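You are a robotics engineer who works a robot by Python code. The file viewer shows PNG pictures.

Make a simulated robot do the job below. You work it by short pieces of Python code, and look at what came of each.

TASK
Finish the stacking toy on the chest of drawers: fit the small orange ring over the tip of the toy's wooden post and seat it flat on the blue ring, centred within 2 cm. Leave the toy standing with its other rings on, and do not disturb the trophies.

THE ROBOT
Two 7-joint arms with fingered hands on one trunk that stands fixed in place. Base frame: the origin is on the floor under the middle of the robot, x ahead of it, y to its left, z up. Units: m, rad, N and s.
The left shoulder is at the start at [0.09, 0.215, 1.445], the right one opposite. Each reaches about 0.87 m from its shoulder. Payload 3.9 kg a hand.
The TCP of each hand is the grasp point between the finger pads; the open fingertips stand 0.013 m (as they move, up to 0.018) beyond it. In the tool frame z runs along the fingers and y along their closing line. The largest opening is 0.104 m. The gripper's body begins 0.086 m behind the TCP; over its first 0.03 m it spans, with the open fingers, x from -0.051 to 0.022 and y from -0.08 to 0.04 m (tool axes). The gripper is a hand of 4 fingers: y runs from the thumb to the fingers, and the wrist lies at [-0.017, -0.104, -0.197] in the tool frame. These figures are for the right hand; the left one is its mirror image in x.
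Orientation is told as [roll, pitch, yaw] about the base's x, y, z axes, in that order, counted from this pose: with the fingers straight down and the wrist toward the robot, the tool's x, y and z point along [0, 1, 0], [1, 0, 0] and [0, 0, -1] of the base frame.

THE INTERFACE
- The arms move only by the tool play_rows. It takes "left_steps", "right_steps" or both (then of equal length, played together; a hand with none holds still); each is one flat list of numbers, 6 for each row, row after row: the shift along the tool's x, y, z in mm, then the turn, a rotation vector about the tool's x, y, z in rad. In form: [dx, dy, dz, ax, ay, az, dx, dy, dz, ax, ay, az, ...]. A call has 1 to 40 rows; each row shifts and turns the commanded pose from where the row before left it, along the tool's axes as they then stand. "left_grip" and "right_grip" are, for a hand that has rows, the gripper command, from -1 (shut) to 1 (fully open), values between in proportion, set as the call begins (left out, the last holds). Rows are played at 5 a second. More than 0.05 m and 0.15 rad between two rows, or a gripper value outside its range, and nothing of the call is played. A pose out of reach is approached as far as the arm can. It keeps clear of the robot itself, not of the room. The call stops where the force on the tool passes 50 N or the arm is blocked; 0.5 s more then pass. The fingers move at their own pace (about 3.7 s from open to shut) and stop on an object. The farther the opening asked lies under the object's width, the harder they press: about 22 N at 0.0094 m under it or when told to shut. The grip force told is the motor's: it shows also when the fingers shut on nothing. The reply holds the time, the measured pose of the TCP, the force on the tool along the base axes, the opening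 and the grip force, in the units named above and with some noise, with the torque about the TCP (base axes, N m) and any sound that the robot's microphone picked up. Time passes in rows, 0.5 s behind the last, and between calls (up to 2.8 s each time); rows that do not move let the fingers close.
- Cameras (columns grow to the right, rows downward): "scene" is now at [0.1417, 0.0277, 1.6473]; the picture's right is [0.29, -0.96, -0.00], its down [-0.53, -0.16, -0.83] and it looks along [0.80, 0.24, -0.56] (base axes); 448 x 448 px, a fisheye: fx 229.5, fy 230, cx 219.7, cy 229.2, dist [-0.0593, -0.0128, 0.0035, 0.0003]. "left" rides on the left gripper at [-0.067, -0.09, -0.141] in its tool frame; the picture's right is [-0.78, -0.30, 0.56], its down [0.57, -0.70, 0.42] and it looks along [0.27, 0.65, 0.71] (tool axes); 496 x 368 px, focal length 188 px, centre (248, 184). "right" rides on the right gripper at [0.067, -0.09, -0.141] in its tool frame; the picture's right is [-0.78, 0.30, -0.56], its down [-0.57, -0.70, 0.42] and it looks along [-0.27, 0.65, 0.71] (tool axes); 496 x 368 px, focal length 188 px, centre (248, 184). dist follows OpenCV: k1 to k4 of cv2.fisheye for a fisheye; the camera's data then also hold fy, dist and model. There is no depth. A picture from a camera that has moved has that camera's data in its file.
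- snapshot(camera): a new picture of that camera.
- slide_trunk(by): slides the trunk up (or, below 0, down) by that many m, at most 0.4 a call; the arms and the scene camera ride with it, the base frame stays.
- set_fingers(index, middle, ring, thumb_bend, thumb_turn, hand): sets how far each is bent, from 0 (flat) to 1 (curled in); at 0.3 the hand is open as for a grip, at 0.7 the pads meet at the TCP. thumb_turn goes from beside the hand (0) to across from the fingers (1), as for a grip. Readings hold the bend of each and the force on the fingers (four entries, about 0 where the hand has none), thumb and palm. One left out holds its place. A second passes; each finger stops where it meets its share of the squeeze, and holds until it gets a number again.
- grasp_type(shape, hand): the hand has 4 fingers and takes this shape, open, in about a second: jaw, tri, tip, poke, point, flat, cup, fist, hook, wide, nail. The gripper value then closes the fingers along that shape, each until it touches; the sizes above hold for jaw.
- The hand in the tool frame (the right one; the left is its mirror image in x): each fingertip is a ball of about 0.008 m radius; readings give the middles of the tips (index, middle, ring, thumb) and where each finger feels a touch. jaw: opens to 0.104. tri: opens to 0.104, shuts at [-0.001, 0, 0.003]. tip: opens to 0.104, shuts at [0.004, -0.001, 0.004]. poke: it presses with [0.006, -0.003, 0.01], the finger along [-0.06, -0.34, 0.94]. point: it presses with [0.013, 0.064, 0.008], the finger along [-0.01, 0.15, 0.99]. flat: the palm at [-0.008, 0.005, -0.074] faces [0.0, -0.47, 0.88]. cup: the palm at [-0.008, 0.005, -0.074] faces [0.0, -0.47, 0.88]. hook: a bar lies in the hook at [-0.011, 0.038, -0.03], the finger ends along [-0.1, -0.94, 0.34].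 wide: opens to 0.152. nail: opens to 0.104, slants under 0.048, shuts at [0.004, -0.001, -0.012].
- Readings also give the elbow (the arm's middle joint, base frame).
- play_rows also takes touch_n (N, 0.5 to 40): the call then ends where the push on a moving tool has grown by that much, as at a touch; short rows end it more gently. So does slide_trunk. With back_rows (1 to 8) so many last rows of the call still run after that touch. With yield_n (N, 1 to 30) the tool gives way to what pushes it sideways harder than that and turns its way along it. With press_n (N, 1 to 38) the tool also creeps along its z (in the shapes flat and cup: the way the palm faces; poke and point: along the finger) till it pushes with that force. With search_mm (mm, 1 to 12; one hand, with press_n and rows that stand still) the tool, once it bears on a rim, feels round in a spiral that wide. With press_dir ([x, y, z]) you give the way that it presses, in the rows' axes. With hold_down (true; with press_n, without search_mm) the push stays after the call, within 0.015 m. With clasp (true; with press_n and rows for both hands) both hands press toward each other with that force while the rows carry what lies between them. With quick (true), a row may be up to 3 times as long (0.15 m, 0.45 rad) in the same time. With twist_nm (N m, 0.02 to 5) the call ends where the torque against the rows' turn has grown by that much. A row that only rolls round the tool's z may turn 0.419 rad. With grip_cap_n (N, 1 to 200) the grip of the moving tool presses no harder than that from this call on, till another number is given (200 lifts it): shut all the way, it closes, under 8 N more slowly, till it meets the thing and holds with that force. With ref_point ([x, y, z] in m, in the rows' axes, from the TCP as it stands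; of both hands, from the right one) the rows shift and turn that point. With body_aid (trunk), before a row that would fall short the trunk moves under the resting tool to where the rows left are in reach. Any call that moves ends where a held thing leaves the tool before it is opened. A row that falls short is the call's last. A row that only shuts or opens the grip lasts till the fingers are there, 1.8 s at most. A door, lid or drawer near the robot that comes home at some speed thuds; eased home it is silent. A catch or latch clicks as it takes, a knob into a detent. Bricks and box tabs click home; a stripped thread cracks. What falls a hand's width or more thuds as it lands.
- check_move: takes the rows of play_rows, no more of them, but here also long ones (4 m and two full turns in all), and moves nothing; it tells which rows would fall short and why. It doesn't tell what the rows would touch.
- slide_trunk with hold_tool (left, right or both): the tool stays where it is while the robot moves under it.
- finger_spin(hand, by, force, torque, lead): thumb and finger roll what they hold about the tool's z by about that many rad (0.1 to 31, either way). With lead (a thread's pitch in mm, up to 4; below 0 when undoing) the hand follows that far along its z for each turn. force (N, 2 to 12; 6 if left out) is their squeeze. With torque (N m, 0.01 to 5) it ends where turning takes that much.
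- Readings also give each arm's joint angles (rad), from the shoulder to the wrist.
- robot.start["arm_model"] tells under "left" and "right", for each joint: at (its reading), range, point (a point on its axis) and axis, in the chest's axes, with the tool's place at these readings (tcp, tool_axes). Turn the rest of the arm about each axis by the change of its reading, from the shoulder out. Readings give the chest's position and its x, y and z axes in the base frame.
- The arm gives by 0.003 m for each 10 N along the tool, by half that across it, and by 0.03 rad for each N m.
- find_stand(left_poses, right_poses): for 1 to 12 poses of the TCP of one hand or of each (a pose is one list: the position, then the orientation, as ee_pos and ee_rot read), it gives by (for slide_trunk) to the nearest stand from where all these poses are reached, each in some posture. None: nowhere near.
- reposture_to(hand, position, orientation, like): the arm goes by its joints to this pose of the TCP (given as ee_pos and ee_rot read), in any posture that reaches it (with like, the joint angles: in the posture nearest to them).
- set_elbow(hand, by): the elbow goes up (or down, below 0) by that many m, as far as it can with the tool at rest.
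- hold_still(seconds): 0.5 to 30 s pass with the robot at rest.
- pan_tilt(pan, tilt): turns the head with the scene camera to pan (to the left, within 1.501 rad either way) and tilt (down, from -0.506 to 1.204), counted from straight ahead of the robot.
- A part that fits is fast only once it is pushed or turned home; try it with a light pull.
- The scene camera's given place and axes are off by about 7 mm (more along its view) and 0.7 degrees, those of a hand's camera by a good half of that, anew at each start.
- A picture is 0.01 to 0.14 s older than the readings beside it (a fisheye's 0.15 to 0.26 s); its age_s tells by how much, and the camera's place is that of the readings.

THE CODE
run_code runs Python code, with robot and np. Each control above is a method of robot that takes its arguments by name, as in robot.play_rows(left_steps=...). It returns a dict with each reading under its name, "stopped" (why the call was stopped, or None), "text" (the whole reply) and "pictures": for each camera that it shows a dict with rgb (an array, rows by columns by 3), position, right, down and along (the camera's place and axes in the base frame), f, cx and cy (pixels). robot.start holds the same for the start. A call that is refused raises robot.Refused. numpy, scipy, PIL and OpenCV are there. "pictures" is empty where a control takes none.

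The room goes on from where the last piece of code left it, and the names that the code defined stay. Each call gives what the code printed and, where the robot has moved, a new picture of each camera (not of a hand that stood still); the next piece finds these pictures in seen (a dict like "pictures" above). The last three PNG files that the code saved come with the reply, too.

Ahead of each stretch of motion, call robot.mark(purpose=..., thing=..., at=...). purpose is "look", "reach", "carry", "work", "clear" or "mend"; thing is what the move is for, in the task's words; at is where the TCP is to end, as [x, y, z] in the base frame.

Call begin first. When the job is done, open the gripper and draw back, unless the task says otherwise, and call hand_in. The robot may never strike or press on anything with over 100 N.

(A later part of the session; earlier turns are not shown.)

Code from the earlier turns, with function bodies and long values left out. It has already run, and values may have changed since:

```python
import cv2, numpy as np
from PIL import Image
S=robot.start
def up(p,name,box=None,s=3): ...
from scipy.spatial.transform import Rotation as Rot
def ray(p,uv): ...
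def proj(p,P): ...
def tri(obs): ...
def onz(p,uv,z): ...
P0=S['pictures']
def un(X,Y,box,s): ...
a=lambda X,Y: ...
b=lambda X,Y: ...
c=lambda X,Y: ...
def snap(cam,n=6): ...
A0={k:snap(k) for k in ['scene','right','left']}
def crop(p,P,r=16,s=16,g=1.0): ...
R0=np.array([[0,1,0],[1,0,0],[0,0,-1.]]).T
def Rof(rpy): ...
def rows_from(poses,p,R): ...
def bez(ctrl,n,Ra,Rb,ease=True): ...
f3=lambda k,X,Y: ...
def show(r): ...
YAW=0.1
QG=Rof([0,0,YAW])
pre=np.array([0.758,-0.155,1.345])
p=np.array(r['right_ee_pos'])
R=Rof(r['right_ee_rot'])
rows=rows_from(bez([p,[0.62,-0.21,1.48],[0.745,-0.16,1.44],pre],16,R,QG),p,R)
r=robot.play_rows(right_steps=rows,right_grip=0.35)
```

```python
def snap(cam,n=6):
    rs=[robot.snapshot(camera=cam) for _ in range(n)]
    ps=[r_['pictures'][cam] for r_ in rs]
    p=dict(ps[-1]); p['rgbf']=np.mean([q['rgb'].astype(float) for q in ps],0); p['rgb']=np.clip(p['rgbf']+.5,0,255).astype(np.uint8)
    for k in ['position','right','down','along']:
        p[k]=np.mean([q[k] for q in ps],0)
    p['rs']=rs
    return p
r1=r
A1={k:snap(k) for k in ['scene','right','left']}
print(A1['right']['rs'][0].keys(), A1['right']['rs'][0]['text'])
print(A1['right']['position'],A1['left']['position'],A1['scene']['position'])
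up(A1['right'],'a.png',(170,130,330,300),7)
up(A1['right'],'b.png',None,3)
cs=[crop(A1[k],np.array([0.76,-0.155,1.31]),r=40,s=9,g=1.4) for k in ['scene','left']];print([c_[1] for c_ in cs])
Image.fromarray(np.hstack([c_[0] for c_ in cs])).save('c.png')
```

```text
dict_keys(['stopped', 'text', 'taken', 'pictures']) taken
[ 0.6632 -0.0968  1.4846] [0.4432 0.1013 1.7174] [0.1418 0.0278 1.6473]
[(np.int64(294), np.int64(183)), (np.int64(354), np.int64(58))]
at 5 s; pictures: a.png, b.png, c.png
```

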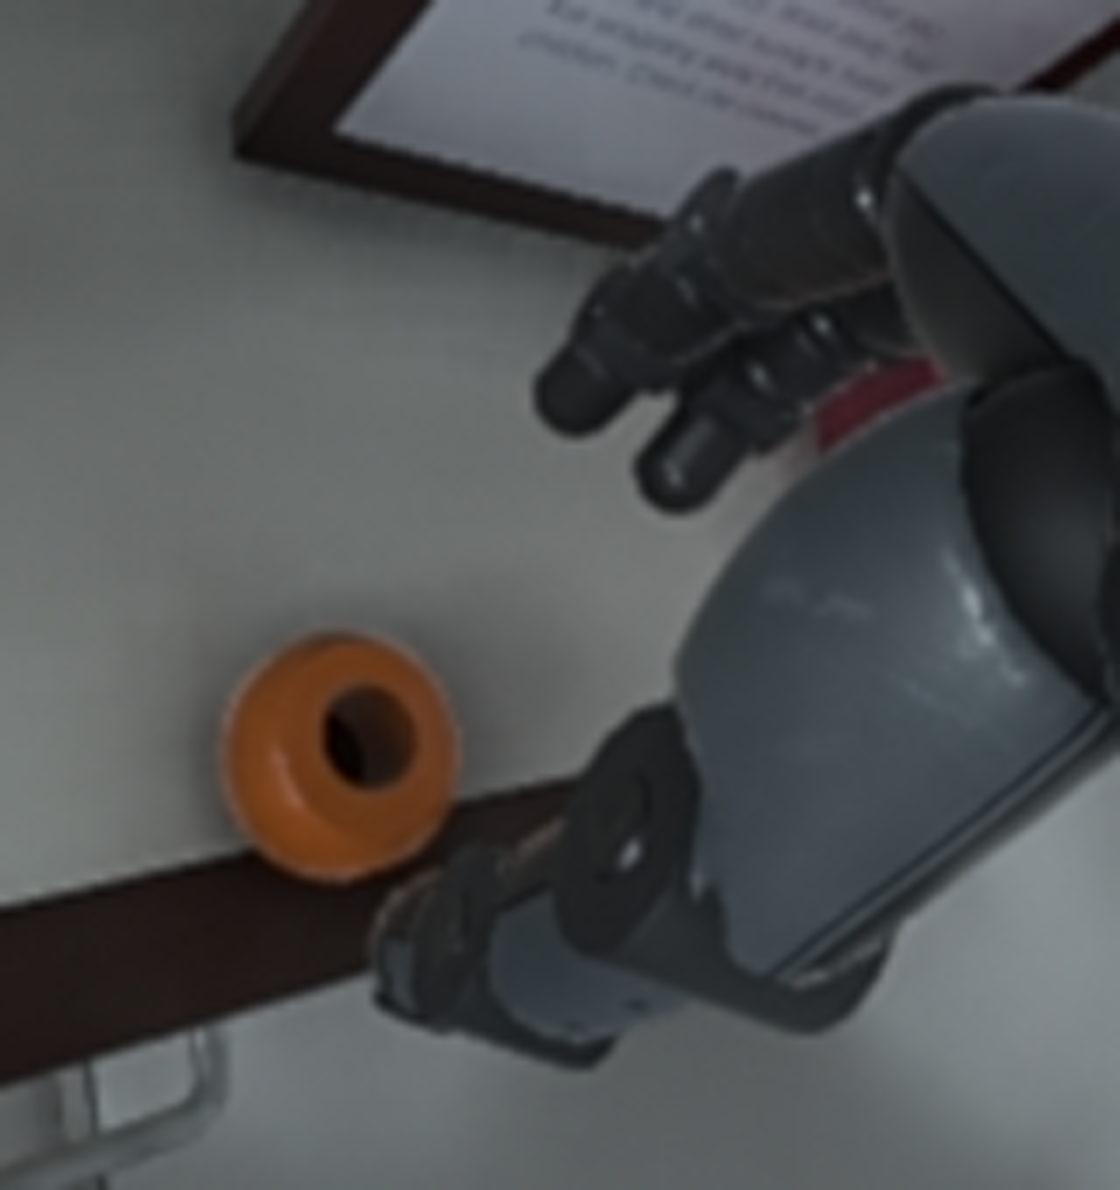

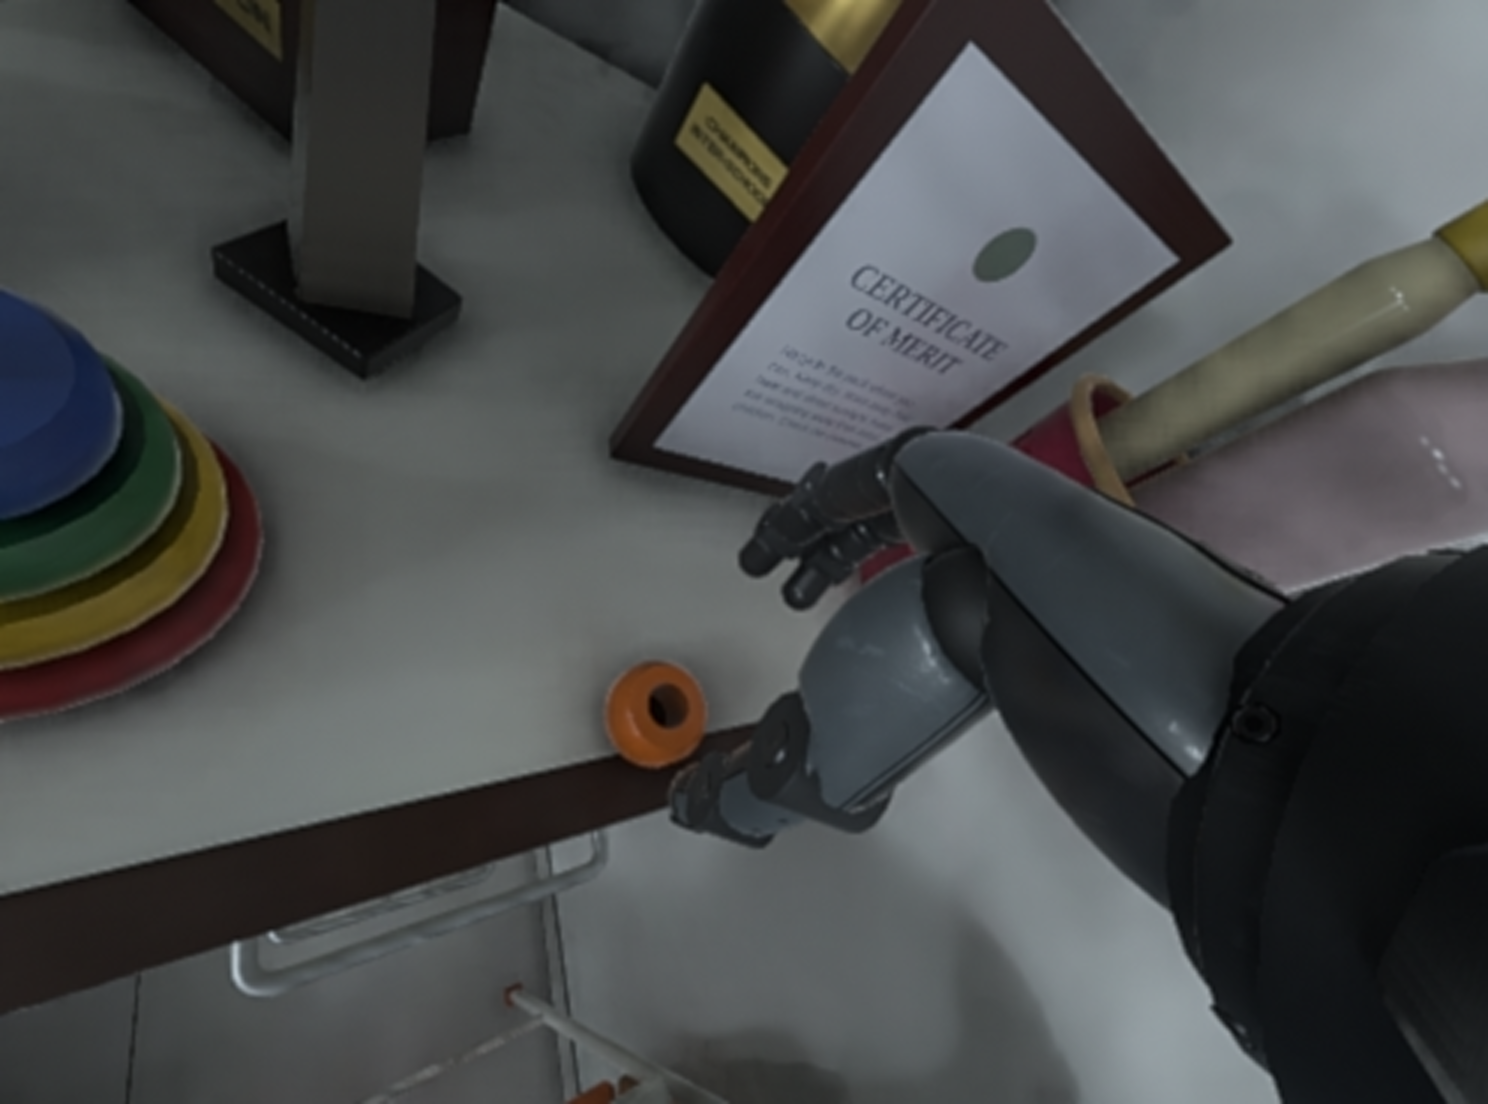

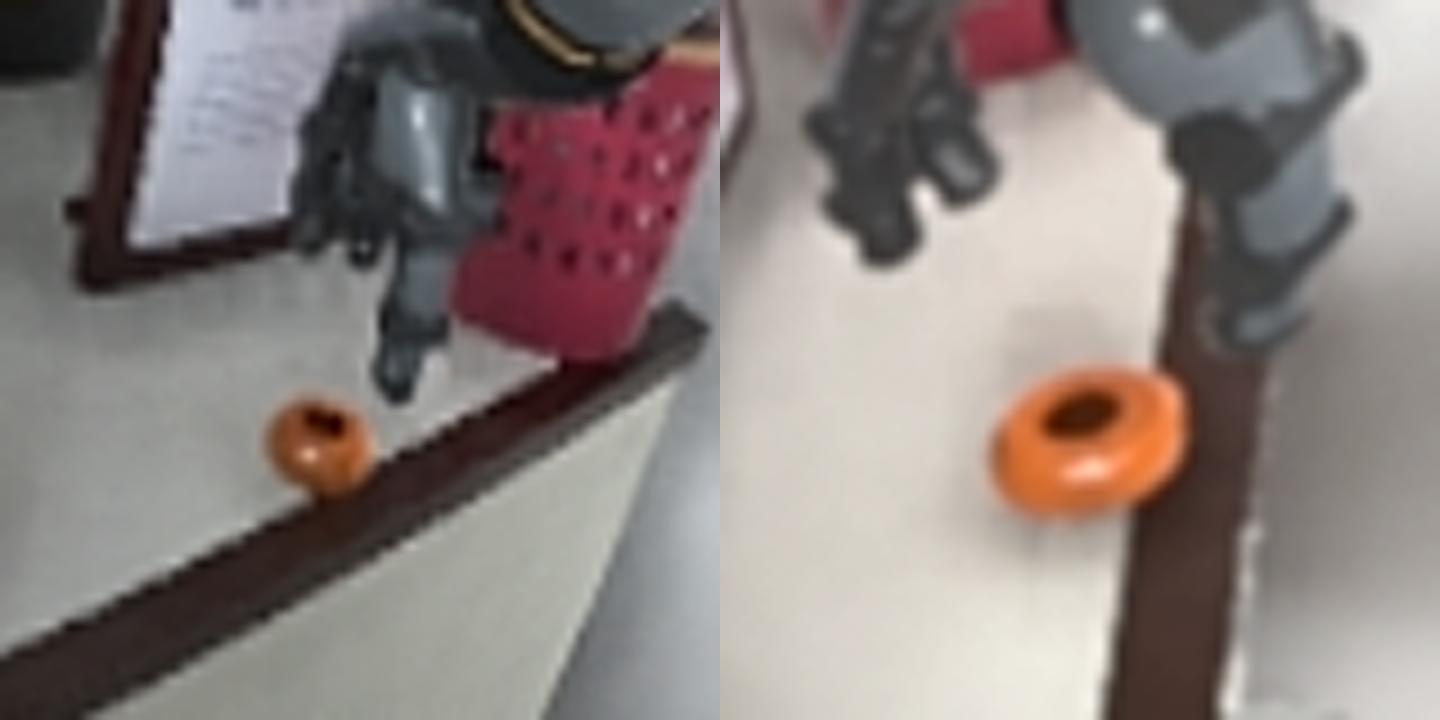

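```python
from scipy.optimize import least_squares
V={'s0':('scene',A0['scene']),'r0':('right',A0['right']),'l0':('left',A0['left']),'s1':('scene',A1['scene']),'r1':('right',A1['right']),'l1':('left',A1['left'])}
sa=lambda X,Y:('s0',un(X,Y,(160,110),5)); rb=lambda X,Y:('r0',un(X,Y,(60,20),5)); lc=lambda X,Y:('l0',un(X,Y,(260,60),6))
g3=lambda v,X,Y:(v,un(X,Y,(0,0),3)); r7=lambda X,Y:('r1',un(X,Y,(170,130),7))
OBS={'hole':[('s0',un(243,218,(315,216),16)),('r0',un(802-512,214,(179,112),16)),('l0',un(1314-1024,194,(376,92),16)),r7(370,737)],
'tip':[('s0',un(245,695-512,(265,197),16)),('r0',un(792-512,642-512,(100,48),16)),('l0',un(1290-1024,700-512,(320,137),16))],
'frameBL':[sa(720,527),rb(633,373),lc(474,323),r7(238,156)],
'frameBR':[sa(868,497),rb(860,445),lc(586,65)],
'paperBL':[sa(741,505),rb(663,361),lc(477,277),r7(334,131)],
'paperTL':[sa(783,254),rb(803,44),g3('r1',971,41),g3('l0',961,130)],
'paperTR':[sa(908,254),rb(1025,175),g3('r1',1179,260)],
'seal':[sa(844,299),rb(888,177),g3('r1',1004,255),g3('l0',1008,105)],
'frameTR':[sa(920,237),rb(1057,158),g3('r1',1233,241)],
'obase':[rb(434,296),g3('r1',364,379)],
'plateTL':[sa(608,311),rb(686,38),g3('r1',706,82)],
'plateBL':[sa(605,345),rb(665,96),g3('r1',675,142)],
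}
def tipw(r,i,h='right'): return np.array(r[h+'_ee_pos'])+Rof(r[h+'_ee_rot'])@np.array(r[h+'_fingertips'][i])
KN=[(tipw(r1,0),r7(575,395),0.7),(tipw(r1,1),r7(677,473),0.7),
 (tipw(r1,0),('l1',un(885-720,238,(354,58),9)),1.0),(tipw(r1,1),('l1',un(966-720,176,(354,58),9)),1.0),
 (tipw(r1,3),('s1',un(396,380,(294,183),9)),0.7),(tipw(r1,1),('s1',un(362,250,(294,183),9)),1.0)]
for X,(v,uv),s in KN: print(v,proj(V[v][1],X)[0],np.round(uv,1))
CI={'right':0,'left':1,'scene':2}
def corr(p,x):
    B=np.array([p['right'],p['down'],p['along']]).T
    q=dict(p); q['position']=p['position']+B@x[:3]; B=B@Rot.from_rotvec(x[3:6]).as_matrix()
    q['right'],q['down'],q['along']=B.T
    return q
def BA(OBS,KN,V):
    names=list(OBS); vs=list(V)
    X0=np.array([tri([(V[v][1],uv) for v,uv in OBS[n]])[0] for n in names])
    def cams(x): return {v:corr(corr(V[v][1],x[6*CI[V[v][0]]:][:6]),x[18+6*i:][:6]) for i,v in enumerate(vs)}
    o=18+6*len(vs)
    def res(x):
        C=cams(x); X=x[o:].reshape(-1,3); e=[]
        for n,P in zip(names,X):
            for v,uv in OBS[n]: e+=list((proj(C[v],P)[0]-uv)/0.4)
        for P,(v,uv),s in KN: e+=list((proj(C[v],P)[0]-uv)/s)
        e+=list(x[:18]/np.r_[[.003]*3,[.005]*3,[.003]*3,[.005]*3,[.006]*3,[.009]*3])
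        e+=list(x[18:o]/np.tile(np.r_[[.0004]*3,[.0012]*3],len(vs)))
        return np.array(e)
    s=least_squares(res,np.r_[np.zeros(o),X0.ravel()],loss='soft_l1',x_scale=1e-3)
    sd=np.sqrt(np.diag(np.linalg.inv(s.jac.T@s.jac)))
    print(s.x[:18].reshape(3,6)); C=cams(s.x)
    out={}
    for n,P,d in zip(names,s.x[o:].reshape(-1,3),sd[o:].reshape(-1,3)):
        print(n,P,d,[float(np.round(np.linalg.norm(proj(C[v],P)[0]-uv),1)) for v,uv in OBS[n]]); out[n]=P
    print([np.round(proj(C[v],P)[0]-uv,1) for P,(v,uv),_ in KN])
    return s.x[:18].reshape(3,6),C,out
OFF,C,PT=BA(OBS,KN,V)
```

```text
r1 [250.0294 183.6105] [251.7 186. ]
r1 [265.0362 195.6652] [266.3 197.1]
l1 [372.9433  86.084 ] [371.9  84. ]
l1 [381.6189  79.1573] [380.9  77.1]
s1 [339.889  221.8003] [337.6 224.8]
s1 [336.2483 208.6101] [333.8 210.3]
[[-0.0018 -0.0033 -0.0094 -0.0054 -0.0019 -0.0037]
 [ 0.003   0.0002  0.0021 -0.0053  0.001   0.0005]
 [ 0.0018 -0.0049 -0.0014 -0.0002  0.0069 -0.0008]]
hole [ 0.7536 -0.1503  1.2948] [0.0026 0.0013 0.0031] [0.4, 0.1, 0.2, 0.1]
tip [0.6865 0.0217 1.3727] [0.003  0.0013 0.0033] [0.3, 0.2, 0.1]
frameBL [ 0.8455 -0.0682  1.2788] [0.0034 0.0012 0.0035] [0.2, 0.6, 0.3, 0.3]
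frameBR [ 0.9412 -0.1932  1.2778] [0.0045 0.0019 0.0038] [0.3, 0.3, 0.1]
paperBL [ 0.8545 -0.0795  1.2935] [0.0034 0.0012 0.0034] [0.2, 0.1, 0.1, 0.1]
paperTL [ 0.8555 -0.0788  1.4746] [0.0036 0.0012 0.0025] [0.2, 0.3, 0.1, 0.1]
paperTR [ 0.9332 -0.1834  1.475 ] [0.0037 0.0017 0.0025] [0.2, 0.1, 0.1]
seal [ 0.8922 -0.1309  1.4428] [0.0038 0.0014 0.0026] [0.2, 0.2, 0.2, 0.3]
frameTR [ 0.9392 -0.1916  1.4893] [0.0036 0.0017 0.0025] [0.1, 0.3, 0.1]
obase [0.7913 0.018  1.2796] [0.0034 0.0023 0.0044] [0.0, 0.0]
plateTL [1.0293 0.0317 1.3612] [0.0072 0.0023 0.0037] [0.5, 0.2, 0.1]
plateBL [1.0234 0.0301 1.328 ] [0.0074 0.0023 0.0042] [0.9, 0.1, 0.1]
[array([ 0. , -0.2]), array([-0.3,  0.2]), array([0.3, 0.2]), array([0.1, 0.1]), array([ 0.1, -1.1]), array([ 0.3, -0. ])]
at 5 s; pictures: none, as the robot has not moved
```

```python
OFFb,Cb,PTb=BA(OBS,[],V)
for n in OBS:
    o=[(V[v][1],uv) for v,uv in OBS[n] if v[0]=='r']
    if len(o)>1: print(n,*tri(o))
# ring silhouette fit
def ringpts(c,Rr,H,e,Rm=np.eye(3),n=72):
    th=np.linspace(0,2*np.pi,n,endpoint=False); ph=np.linspace(-np.pi/2,np.pi/2,15)
    rr=Rr-e+e*np.cos(ph); z=H/2*np.sin(ph)
    P=np.stack([np.outer(rr,np.cos(th)),np.outer(rr,np.sin(th)),np.outer(z,np.ones(n))],-1).reshape(-1,3)
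    return c+P@Rm.T
def circ(c,r,Rm=np.eye(3),n=60):
    th=np.linspace(0,2*np.pi,n); return c+np.stack([r*np.cos(th),r*np.sin(th),0*th],1)@Rm.T
def overlay(p,ctr,curves,r=24,s=16,g=1.4):
    im,(u0,v0)=crop(p,ctr,r,s,g); im=np.ascontiguousarray(im)
    for P,hull,col in curves:
        uv=((proj(p,P)-[u0,v0]+.5)*s-.5).astype(np.int32)
        if hull: uv=cv2.convexHull(uv)
        cv2.polylines(im,[uv],True,col,1,cv2.LINE_AA)
    return im
h=PT['hole']; H=0.02
ims=[overlay(C[v],h-[0,0,.01],[(ringpts(h-[0,0,H/2],0.0205,H,0.007),True,(0,255,0)),(circ(h,0.0085),False,(0,255,255)),(circ(h-[0,0,H],0.0085),False,(255,0,255))],r=r_,s=s_) for v,r_,s_ in [('r1',24,15),('r0',12,30),('l0',15,24),('s0',12,30)]]
Image.fromarray(np.vstack([np.hstack(ims[:2]),np.hstack(ims[2:])])).save('a.png')
```

```text
[[-0.0004 -0.0014 -0.006  -0.0052 -0.0012 -0.0041]
 [ 0.0046 -0.0005  0.0032 -0.0044  0.0016  0.0007]
 [ 0.003  -0.002  -0.0012  0.0002  0.0079 -0.0006]]
hole [ 0.7557 -0.1535  1.2917] [0.0041 0.0031 0.0046] [0.4, 0.2, 0.3, 0.1]
tip [0.6889 0.0194 1.3692] [0.0043 0.0029 0.0046] [0.3, 0.2, 0.2]
frameBL [ 0.8481 -0.0711  1.2754] [0.0047 0.0031 0.005 ] [0.3, 0.6, 0.3, 0.3]
frameBR [ 0.9437 -0.1965  1.2749] [0.0056 0.0036 0.0054] [0.3, 0.3, 0.1]
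paperBL [ 0.8571 -0.0825  1.2902] [0.0048 0.0031 0.0049] [0.2, 0.0, 0.1, 0.0]
paperTL [ 0.8581 -0.0817  1.4721] [0.0048 0.003  0.0041] [0.2, 0.5, 0.1, 0.1]
paperTR [ 0.9351 -0.1864  1.4726] [0.0048 0.0033 0.0041] [0.2, 0.1, 0.1]
seal [ 0.8947 -0.134   1.4402] [0.0049 0.0032 0.0042] [0.2, 0.2, 0.2, 0.3]
frameTR [ 0.9412 -0.1946  1.487 ] [0.0047 0.0033 0.0041] [0.1, 0.3, 0.1]
obase [0.7931 0.015  1.2769] [0.0044 0.0036 0.0054] [0.0, 0.0]
plateTL [1.0324 0.0291 1.3584] [0.0081 0.0038 0.0051] [0.5, 0.2, 0.1]
plateBL [1.0265 0.0276 1.3249] [0.0084 0.0039 0.0056] [0.9, 0.1, 0.1]
[]
hole [ 0.7584 -0.1549  1.292 ] [np.float64(1.2), np.float64(1.2)]
frameBL [ 0.8453 -0.0751  1.2808] [np.float64(1.9), np.float64(1.9)]
paperBL [ 0.8548 -0.0854  1.294 ] [np.float64(1.2), np.float64(1.2)]
paperTL [ 0.866  -0.0832  1.4684] [np.float64(0.9), np.float64(0.9)]
paperTR [ 0.9421 -0.1893  1.4698] [np.float64(1.7), np.float64(1.7)]
seal [ 0.9026 -0.1363  1.4365] [np.float64(1.2), np.float64(1.2)]
frameTR [ 0.9483 -0.1976  1.4844] [np.float64(1.8), np.float64(1.8)]
obase [0.7917 0.0091 1.2821] [np.float64(0.4), np.float64(0.4)]
plateTL [1.0725 0.0395 1.3437] [np.float64(0.8), np.float64(0.8)]
plateBL [1.0845 0.0442 1.2988] [np.float64(0.8), np.float64(0.8)]
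at 5 s; pictures: a.png
```

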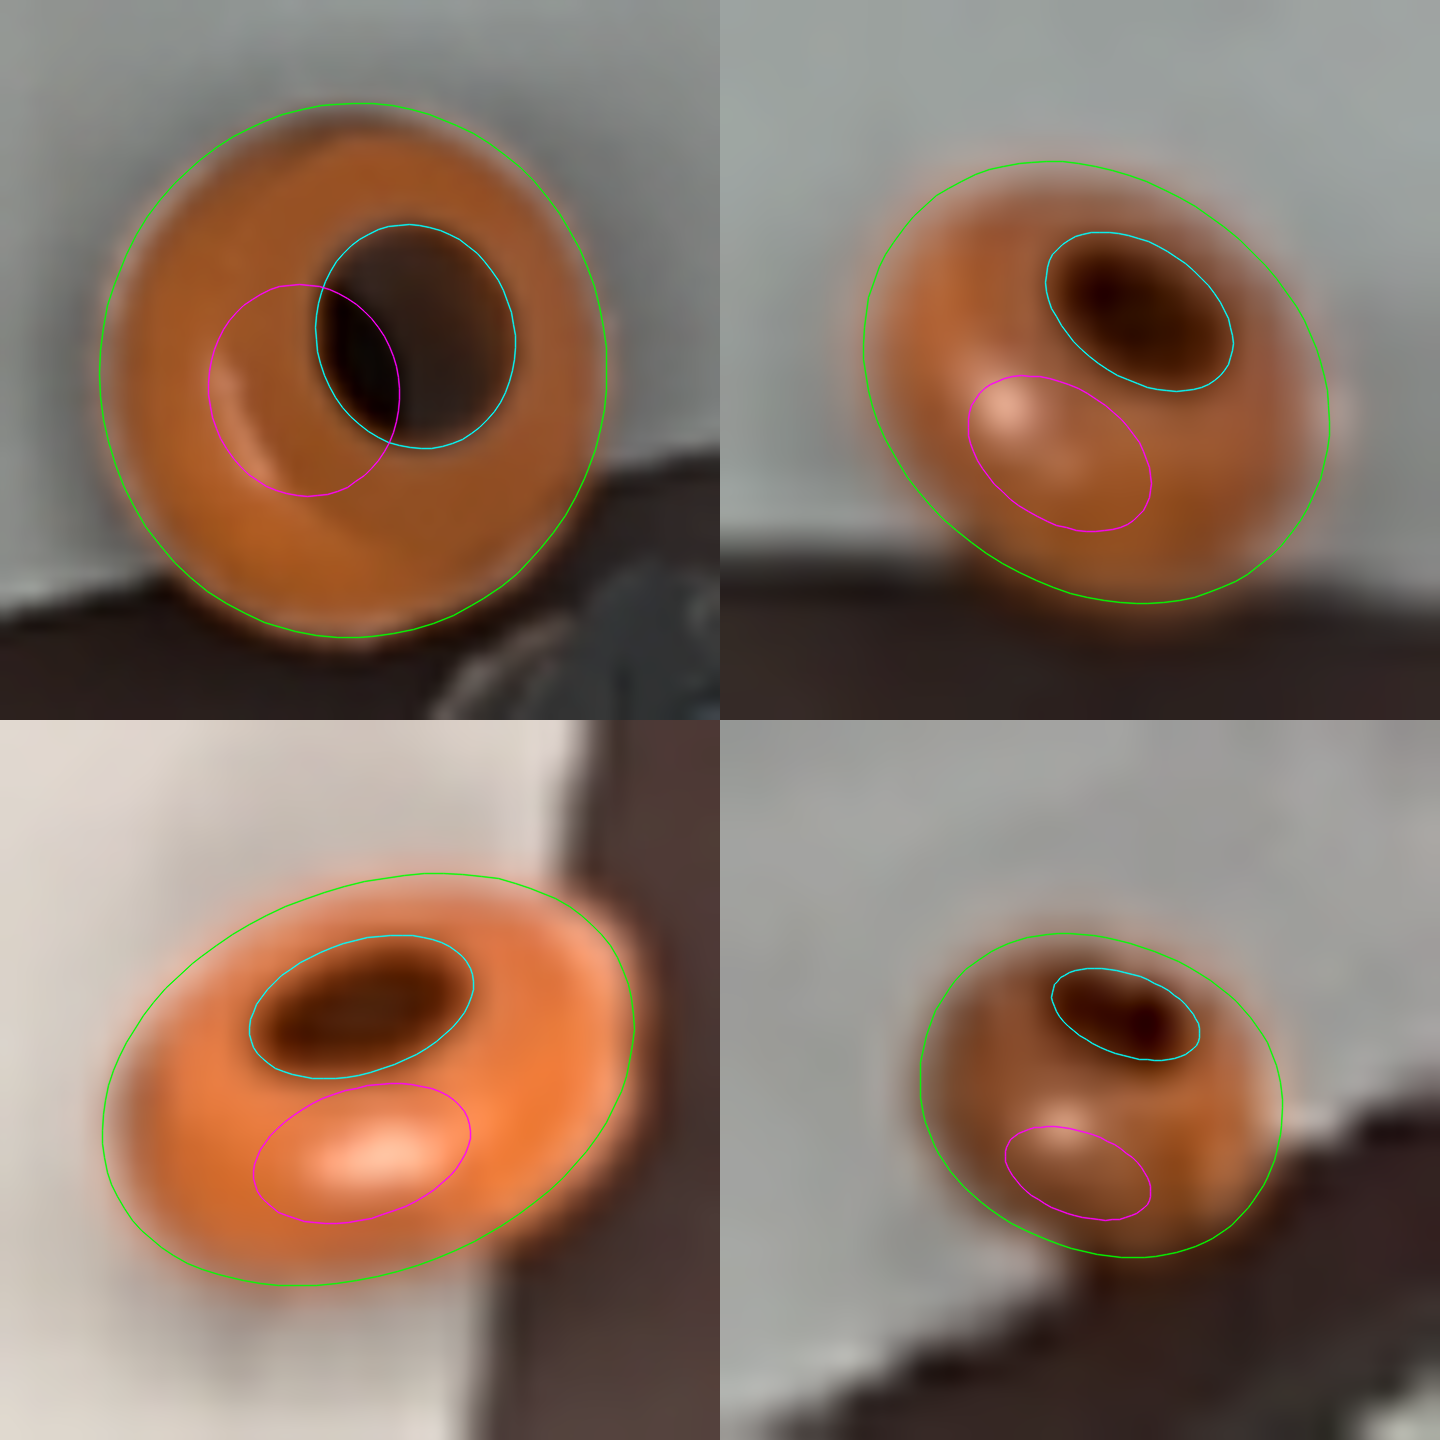

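```python
g=np.array([0.7540,-0.1508,1.288])
robot.mark(purpose="reach",thing="small orange ring",at=g.tolist())
p=np.array(r1['right_ee_pos']);R=Rof(r1['right_ee_rot'])
rows=rows_from(bez([p,g+[0,0,0.03],g],12,R,QG,ease=False),p,R)
r2=robot.play_rows(right_steps=rows,right_grip=0.2,touch_n=3); show(r2)
A2={k:snap(k,4) for k in ['scene','right','left']}
up(A2['right'],'a.png',(190,150,330,300),8)
cs=[crop(A2[k],np.array([0.76,-0.155,1.29]),r=30,s=12,g=1.4) for k in ['scene','left']];print([c_[1] for c_ in cs])
Image.fromarray(np.hstack([c_[0] for c_ in cs])).save('c.png')
```

```text
{'stopped': None, 'right_ee_pos': [0.7547, -0.1523, 1.2883], 'right_ee_rot': [0.0, 0.003, 0.104], 'right_force': [0.3, 0.5, 0.7], 'right_wrist_torque': [0.01, 0.02, 0.01], 'right_grip_width': 0.0622, 'right_finger_force': 0.1, 'right_finger forces': [0.0, 0.0, 0.0, 0.1, 0.0, 0.1], 'right_fingertips': [[0.0097, 0.0385, 0.0032], [-0.0112, 0.0394, 0.0036], [-0.0305, -0.0072, -0.0541], [-0.0004, -0.04, 0.0034]], 'right_joint angles': [1.335, 0.773, -0.864, 0.956, -2.007, 1.185, -2.834], 'chest position': [0.0002, 0.0, 1.42]}
[(np.int64(303), np.int64(198)), (np.int64(364), np.int64(74))]
at 8 s; pictures: scene, right, a.png, c.png
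```

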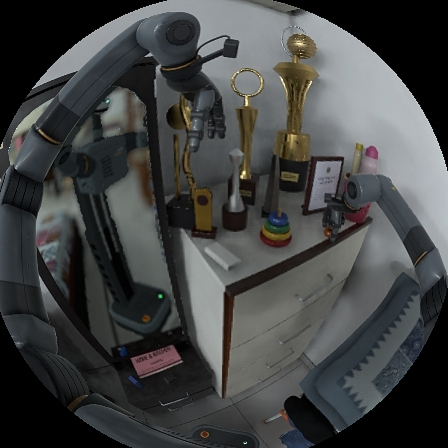

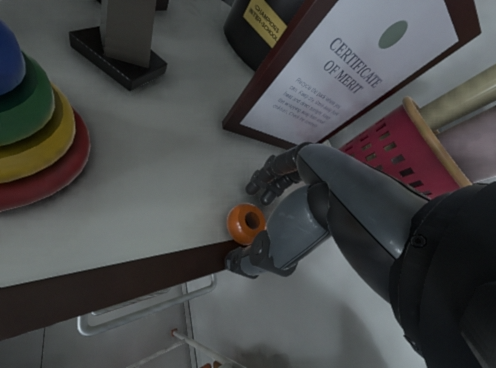

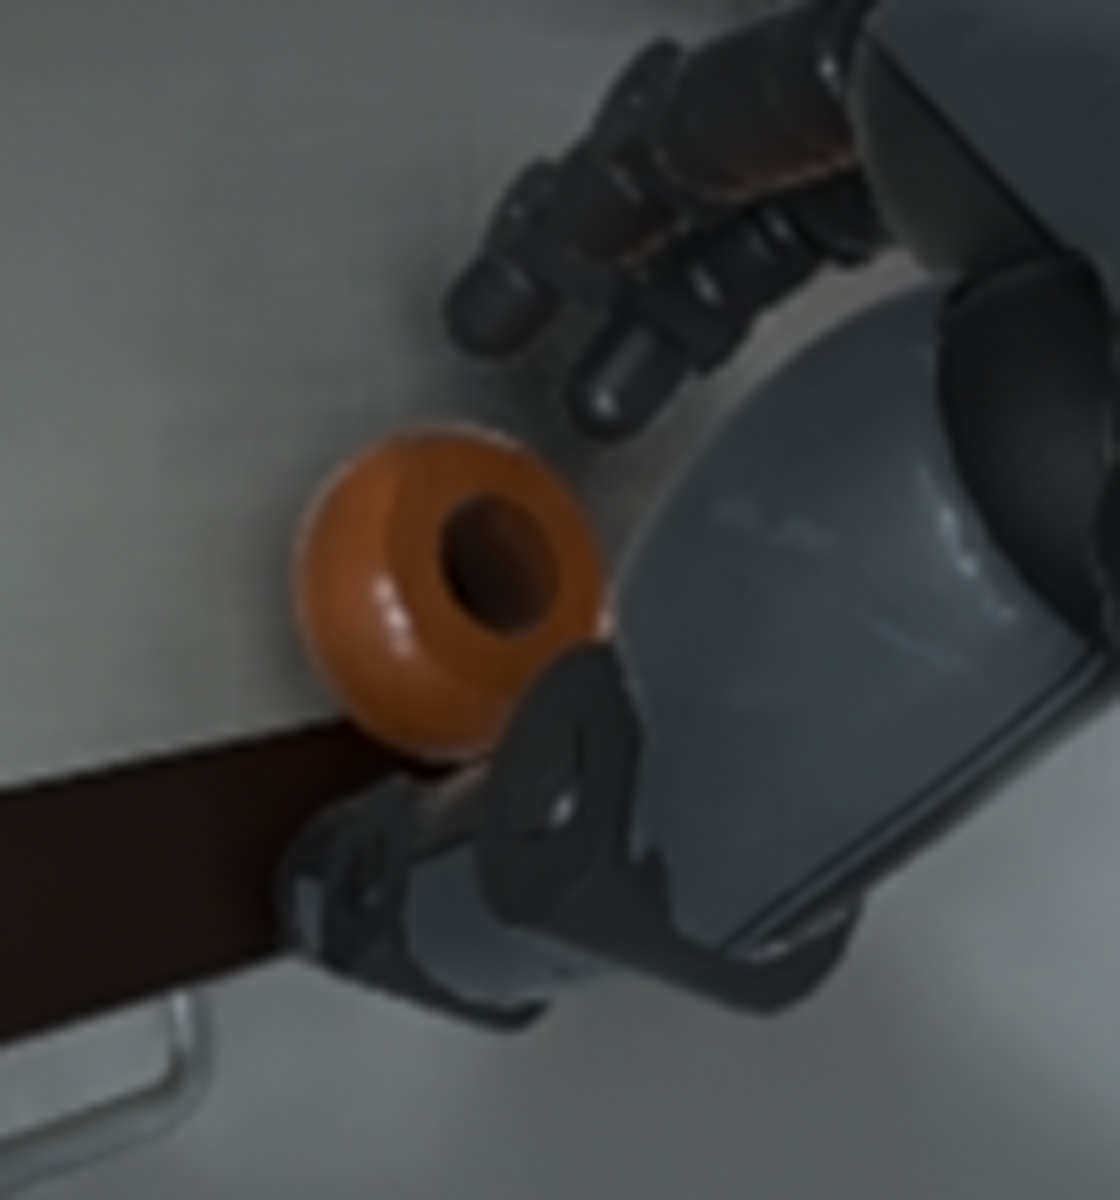

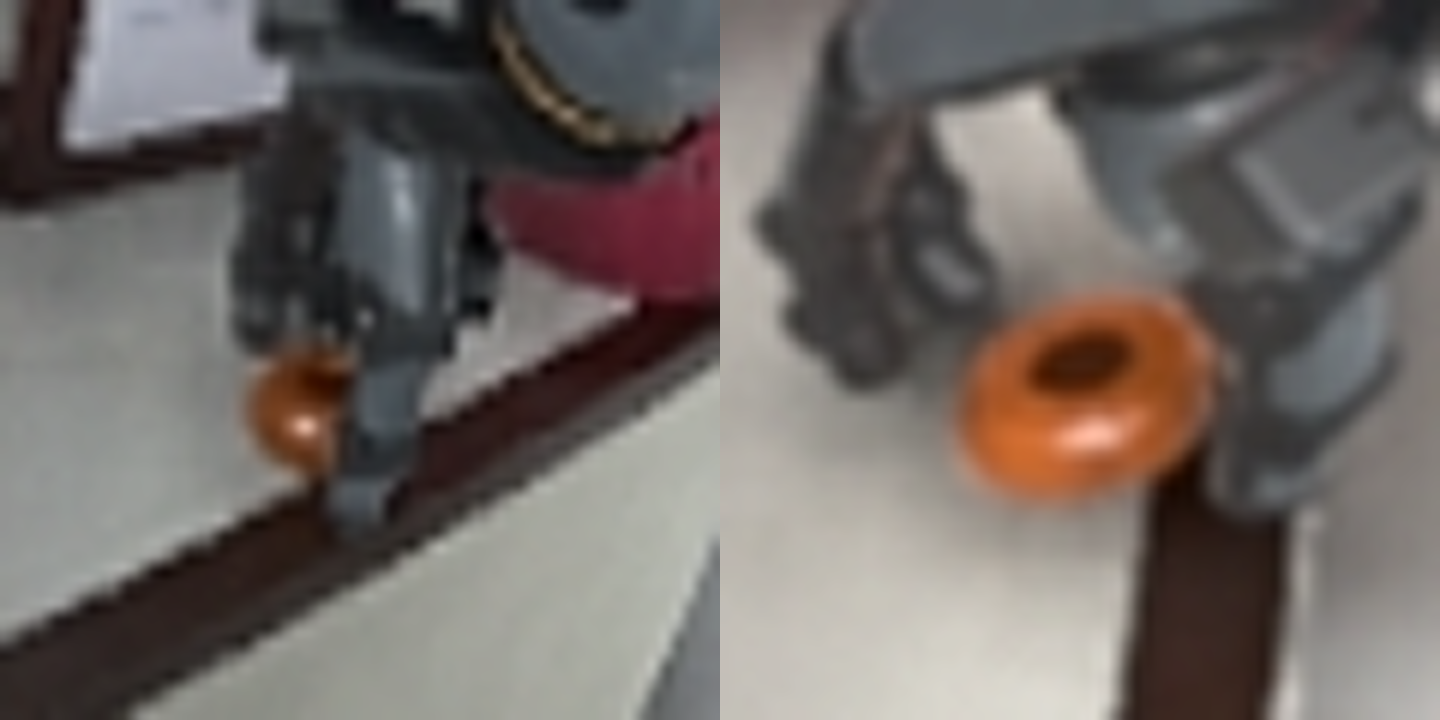

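```python
V.update({'s2':('scene',A2['scene']),'r2':('right',A2['right']),'l2':('left',A2['left'])})
r8=lambda X,Y:('r2',un(X,Y,(190,150),8))
OBS['hole']+= [r8(500,564),('l2',un(1082-720,361,(364,74),12))]
KN+=[(tipw(r2,0),r8(492,312),0.7),(tipw(r2,1),r8(609,399),0.7),(tipw(r2,0),('l2',un(866-720,357,(364,74),12)),1.0),(tipw(r2,1),('l2',un(962-720,282,(364,74),12)),1.0),(tipw(r2,3),('s2',un(357,508,(303,198),12)),0.7)]
OFF,C,PT=BA(OBS,KN,V)
h=PT['hole']
R=Rof(r2['right_ee_rot']);p=np.array(r2['right_ee_pos'])
print('ring ctr in tool',R.T@(h-[0,0,.01]-p))
print('cam in tool',R.T@(A2['right']['position']-p), Rof(r1['right_ee_rot']).T@(A1['right']['position']-r1['right_ee_pos']))
ims=[overlay(C[v],h-[0,0,.01],[(ringpts(h-[0,0,H/2],0.0205,H,0.007),True,(0,255,0)),(circ(h,0.0085),False,(0,255,255)),(circ(h-[0,0,H],0.0085),False,(255,0,255))],r=r_,s=s_) for v,r_,s_ in [('r2',30,15)]]
Image.fromarray(ims[0]).save('a.png')
```

```text
[[-0.0006 -0.0026 -0.0098 -0.0051 -0.0028 -0.0044]
 [ 0.0032  0.0002  0.0017 -0.0049  0.0009  0.0008]
 [ 0.0019 -0.0049 -0.0016  0.      0.0073 -0.0009]]
hole [ 0.7535 -0.1508  1.2947] [0.0023 0.0013 0.0027] [0.4, 0.2, 0.2, 0.2, 0.2, 0.1]
tip [0.6863 0.0214 1.3729] [0.0027 0.0012 0.0029] [0.3, 0.1, 0.1]
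frameBL [ 0.8452 -0.0686  1.279 ] [0.0032 0.0011 0.0032] [0.2, 0.6, 0.3, 0.3]
frameBR [ 0.9408 -0.1936  1.2782] [0.0043 0.0018 0.0035] [0.3, 0.3, 0.1]
paperBL [ 0.8542 -0.0799  1.2938] [0.0032 0.0011 0.0031] [0.2, 0.1, 0.1, 0.1]
paperTL [ 0.8552 -0.0793  1.4749] [0.0034 0.0012 0.0023] [0.2, 0.3, 0.2, 0.2]
paperTR [ 0.9332 -0.1838  1.4752] [0.0036 0.0016 0.0023] [0.2, 0.1, 0.1]
seal [ 0.8919 -0.1313  1.4431] [0.0035 0.0014 0.0024] [0.2, 0.2, 0.2, 0.3]
frameTR [ 0.9392 -0.192   1.4895] [0.0035 0.0017 0.0023] [0.1, 0.3, 0.1]
obase [0.791  0.0178 1.2796] [0.0032 0.0022 0.0043] [0.0, 0.0]
plateTL [1.028  0.0312 1.3619] [0.0069 0.0023 0.0034] [0.5, 0.2, 0.1]
plateBL [1.022  0.0296 1.3287] [0.0071 0.0023 0.0039] [0.9, 0.1, 0.1]
[array([-0.4, -0.5]), array([-0.7, -0.2]), array([0.2, 0.3]), array([-0.1,  0.2]), array([-0., -1.]), array([0.3, 0.1]), array([0.8, 1.1]), array([ 0.1, -0. ]), array([ 0.8, -0.1]), array([-0.1, -0.1]), array([ 0.1, -0.3])]
ring ctr in tool [ 0.0017 -0.0011  0.0036]
cam in tool [ 0.0693 -0.0903 -0.1413] [ 0.0663 -0.0898 -0.1405]
at 8 s; pictures: a.png
```

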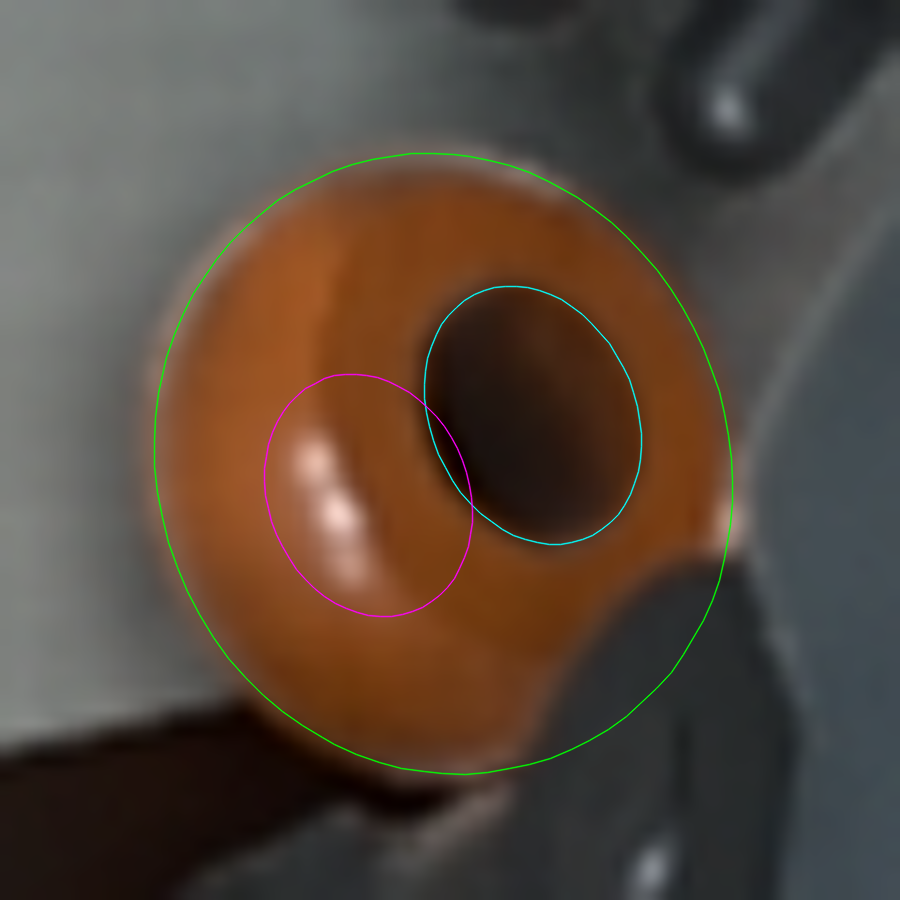

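```python
r3=robot.play_rows(right_steps=[0]*6,right_grip=-1,grip_cap_n=12); print(r3['text'])
A3={k:snap(k,4) for k in ['right','left']}
c3=corr(A3['right'],OFF[0]); l3=corr(A3['left'],OFF[1])
cur=[(ringpts(h-[0,0,H/2],0.0205,H,0.007),True,(0,255,0)),(circ(h,0.0085),False,(0,255,255)),(circ(h-[0,0,H],0.0085),False,(255,0,255))]
Image.fromarray(np.hstack([overlay(c3,h,cur,r=45,s=9),overlay(l3,h,cur,r=27,s=15)])).save('a.png')
```

```text
clock: 9.7
left_ee_pos: [0.5328, 0.1681, 1.5757]
left_ee_rot: [-0.002, 0.002, 0.002]
left_force: [-0.1, -0.6, 0.2]
left_mean force: [0.02, 0.02, -0.1]
left_wrist_torque: [-0.01, -0.02, 0.01]
left_grip_width: 0.1035
left_finger_force: 0.1
left_shape: jaw
left_bend: [0.3, 0.3, 0.3, 0.3, 0.98]
left_finger forces: [0.0, 0.0, 0.0, 0.1, 0.1, 0.1]
left_fingertips: [[-0.0121, 0.0587, 0.0026], [0.0109, 0.0597, 0.0048], [0.0348, 0.0601, 0.0002], [-0.0001, -0.06, 0.0012]]
left_joint angles: [1.831, 1.255, -0.911, 1.468, -1.621, 1.758, -2.508]
left_elbow: [0.2644, 0.4098, 1.5721]
right_ee_pos: [0.7547, -0.1521, 1.2883]
right_ee_rot: [0.0, 0.003, 0.104]
right_force: [-0.3, 0.6, -0.3]
right_mean force: [-0.17, -0.18, 0.1]
right_wrist_torque: [-0.03, 0.0, 0.01]
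right_grip_width: 0.0301
right_finger_force: 8.6
right_shape: tri
right_bend: [0.58, 0.62, 0.98, 0.57, 1.0]
right_finger forces: [5.1, 2.1, 0.1, 0.1, 7.0, 0.0]
right_fingertips: [[0.0087, 0.0233, 0.0041], [-0.0104, 0.0194, 0.0029], [-0.0299, -0.0075, -0.0575], [0.0003, -0.0256, 0.0017]]
right_touch: [[0.0084, 0.0173, 0.0042], [-0.0082, 0.0136, 0.0032], -, [0.0005, -0.0191, 0.002]]
right_joint angles: [1.335, 0.773, -0.864, 0.956, -2.007, 1.185, -2.834]
right_elbow: [0.3564, -0.3384, 1.427]
right joints allow a turn about the tool's z of: [1.222, 0.0]
trunk travel left (down, up): [-0.873, 0.067]
chest position: [0.0, 0.0002, 1.42]
chest axes: [[1.0, 0.0, -0.0002], [0.0, 1.0, 0.0], [0.0002, 0.0, 1.0]]
head pan, tilt: [0.293, 0.59]
at 10 s; pictures: scene, right, a.png
```

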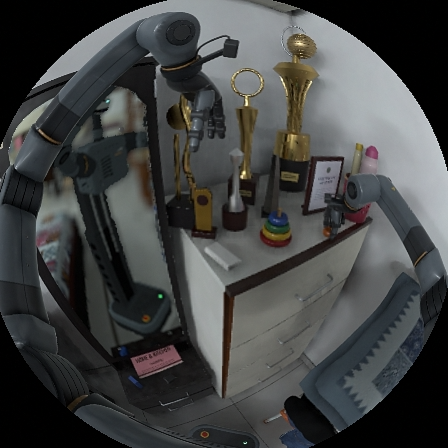

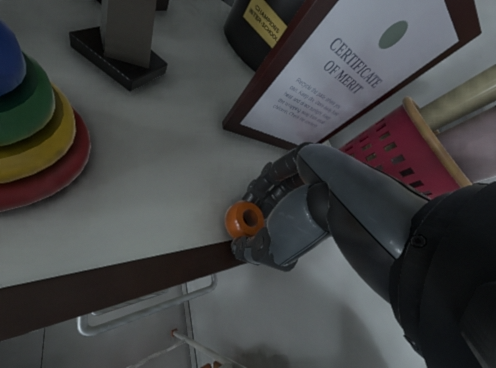

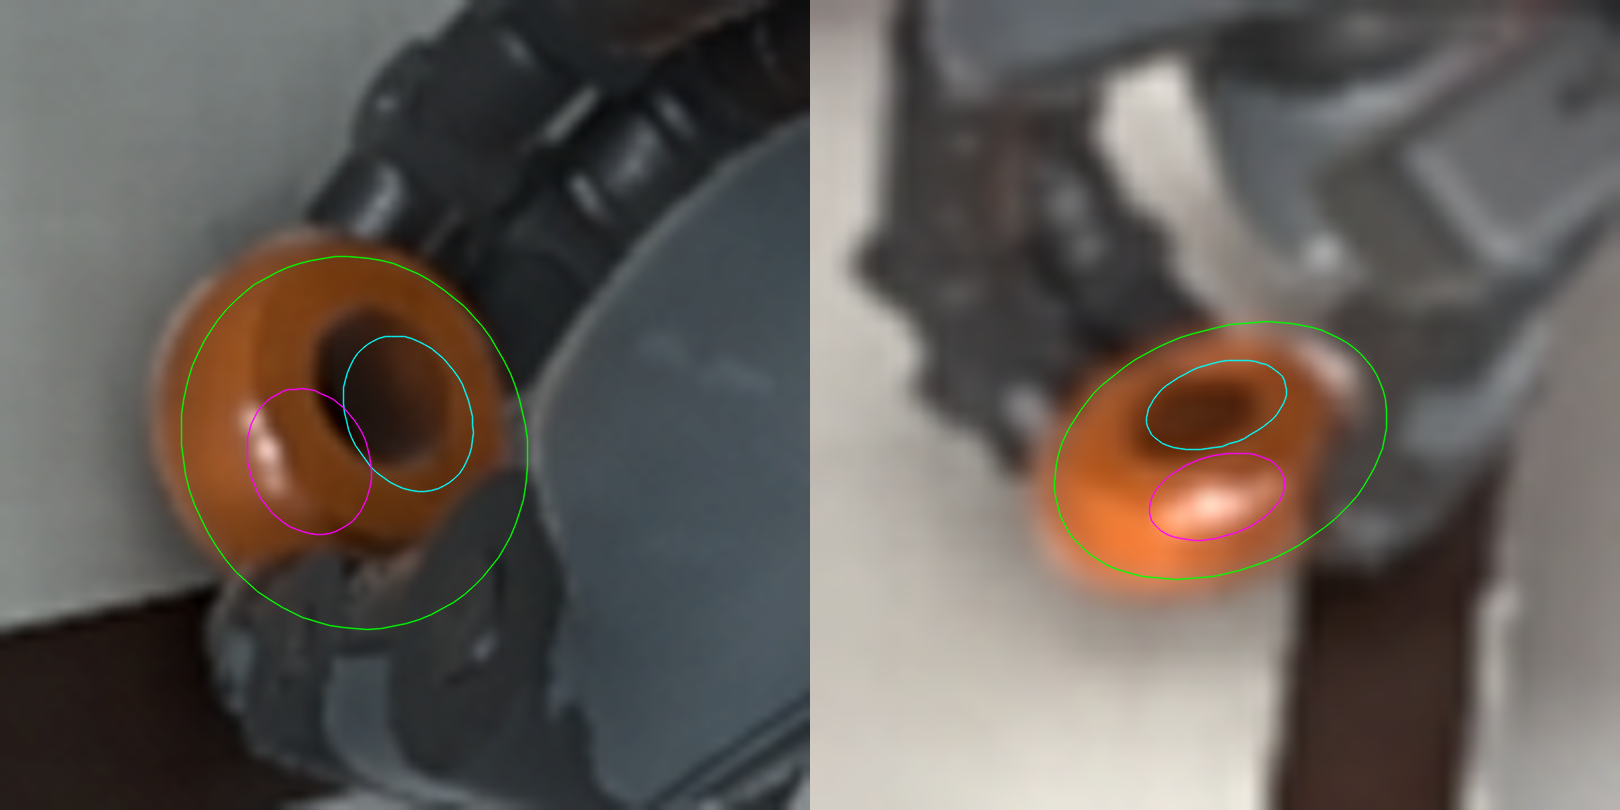

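```python
def Bof(p): 
    B=np.array([p['right'],p['down'],p['along']]).T; U,_,Vt=np.linalg.svd(B); return U@Vt
prs=[(S,A0['right']),(r1,A1['right']),(r2,A2['right']),(r3,A3['right'])]
RCT=Rot.from_matrix([Rof(r_['right_ee_rot']).T@Bof(p_) for r_,p_ in prs]).mean().as_matrix()
print(RCT.T)
TC=np.array([0.0672,-0.090,-0.141])
def tool(p):
    R=Bof(p)@RCT.T; return p['position']-R@TC,R
p,R=tool(A3['right']); print(p)
ringT=np.array([0.0034,0.0,0.0036])
tip=PT['tip']
hov=np.r_[(tip-R@ringT)[:2],1.42]
way=bez([p,p+[0,0,0.12],[0.73,-0.10,1.45],hov],16,R,R)
rows=rows_from(way,p,R)
print(np.array([w[0] for w in way]))
ck=robot.check_move(right_steps=rows); print(ck['text'])
if ck['text'].startswith('every row'):
    robot.mark(purpose="carry",thing="small orange ring",at=hov.tolist())
    r4=robot.play_rows(right_steps=rows); show(r4); print(r4.get('right_touch'))
```

```text
[[-0.776   0.296  -0.5569]
 [-0.5723 -0.7015  0.4246]
 [-0.265   0.6483  0.7138]]
[ 0.7541 -0.1501  1.2886]
[[ 0.7541 -0.1501  1.2913]
 [ 0.754  -0.15    1.2991]
 [ 0.7538 -0.1494  1.3119]
 [ 0.753  -0.1478  1.329 ]
 [ 0.7514 -0.1443  1.3496]
 [ 0.7483 -0.1375  1.3723]
 [ 0.7431 -0.1255  1.3946]
 [ 0.7354 -0.1073  1.4128]
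 [ 0.7261 -0.0847  1.424 ]
 [ 0.7166 -0.061   1.4288]
 [ 0.708  -0.0388  1.4292]
 [ 0.7005 -0.0193  1.4274]
 [ 0.6945 -0.0034  1.4248]
 [ 0.6902  0.0084  1.4223]
 [ 0.6875  0.0156  1.4206]
 [ 0.6866  0.018   1.42  ]]
every row is in reach
right fingertips at the last pose, as now bent (base frame): [[0.709, 0.029, 1.417], [0.707, 0.009, 1.418], [0.683, -0.013, 1.479], [0.662, 0.015, 1.419]]
{'stopped': None, 'right_ee_pos': [0.6863, 0.0175, 1.4205], 'right_ee_rot': [-0.003, -0.001, 0.094], 'right_force': [0.0, 0.1, 0.6], 'right_wrist_torque': [-0.01, -0.01, -0.01], 'right_grip_width': 0.028, 'right_finger_force': 11.8, 'right_finger forces': [7.1, 2.9, 0.1, 0.0, 10.0, 0.0], 'right_fingertips': [[0.0087, 0.0233, 0.0041], [-0.0111, 0.0182, 0.0034], [-0.0295, -0.0036, -0.0643], [0.0002, -0.0254, 0.0032]], 'right_joint angles': [1.656, 0.553, -0.874, 0.981, -2.068, 1.484, -2.539], 'chest position': [0.0, 0.0002, 1.4196]}
[[0.0082, 0.0182, 0.0037], [-0.0084, 0.014, 0.0028], None, [0.0018, -0.0197, 0.003]]
at 13 s; pictures: scene, right
```

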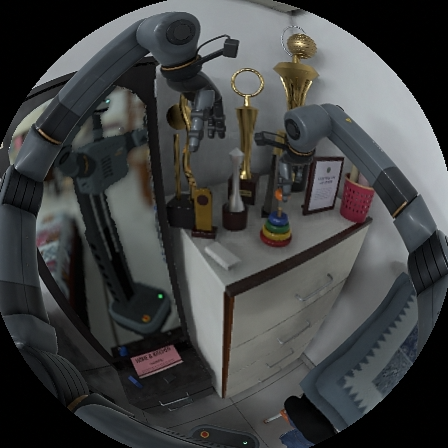

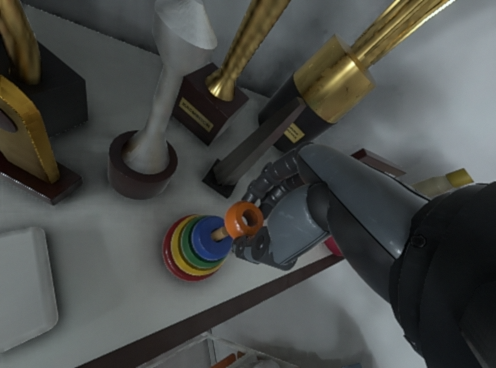

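```python
A4={k:snap(k,6) for k in ['scene','right','left']}
c4=corr(A4['right'],OFF[0]); l4=corr(A4['left'],OFF[1]); s4=corr(A4['scene'],OFF[2])
p4,R4=tool(A4['right']); print(p4,Rot.from_matrix(R4@R0.T).as_euler('xyz'))
rc=p4+R4@ringT
def ringcur(rc,Rm=np.eye(3)):
    n=Rm[:,2]; return [(ringpts(rc,0.0205,H,0.007,Rm),True,(0,255,0)),(circ(rc+n*H/2,0.0085,Rm),False,(0,255,255)),(circ(rc-n*H/2,0.0085,Rm),False,(255,0,255))]
def postcur(tip,L=0.028): return [(circ(tip,0.0065),False,(255,255,255)),(circ(tip-[0,0,L],0.0065),False,(255,255,255))]
cur=ringcur(rc)+postcur(tip)
ctr=tip+[0,0,.01]
Image.fromarray(np.hstack([overlay(c4,ctr,[],r=44,s=10),overlay(c4,ctr,cur,r=44,s=10)])).save('a.png'); print(crop(c4,ctr,44,10)[1])
Image.fromarray(np.hstack([overlay(s4,ctr,cur,r=27,s=15),overlay(l4,ctr,cur,r=27,s=15)])).save('b.png');print(crop(s4,ctr,27,15)[1],crop(l4,ctr,27,15)[1])
up(A4['right'],'c.png',(140,100,340,300),6)
```

```text
[0.6862 0.0179 1.4209] [-0.0023 -0.0008  0.0971]
(np.int64(184), np.int64(185))
(np.int64(253), np.int64(177)) (np.int64(308), np.int64(118))
at 13 s; pictures: a.png, b.png, c.png
```

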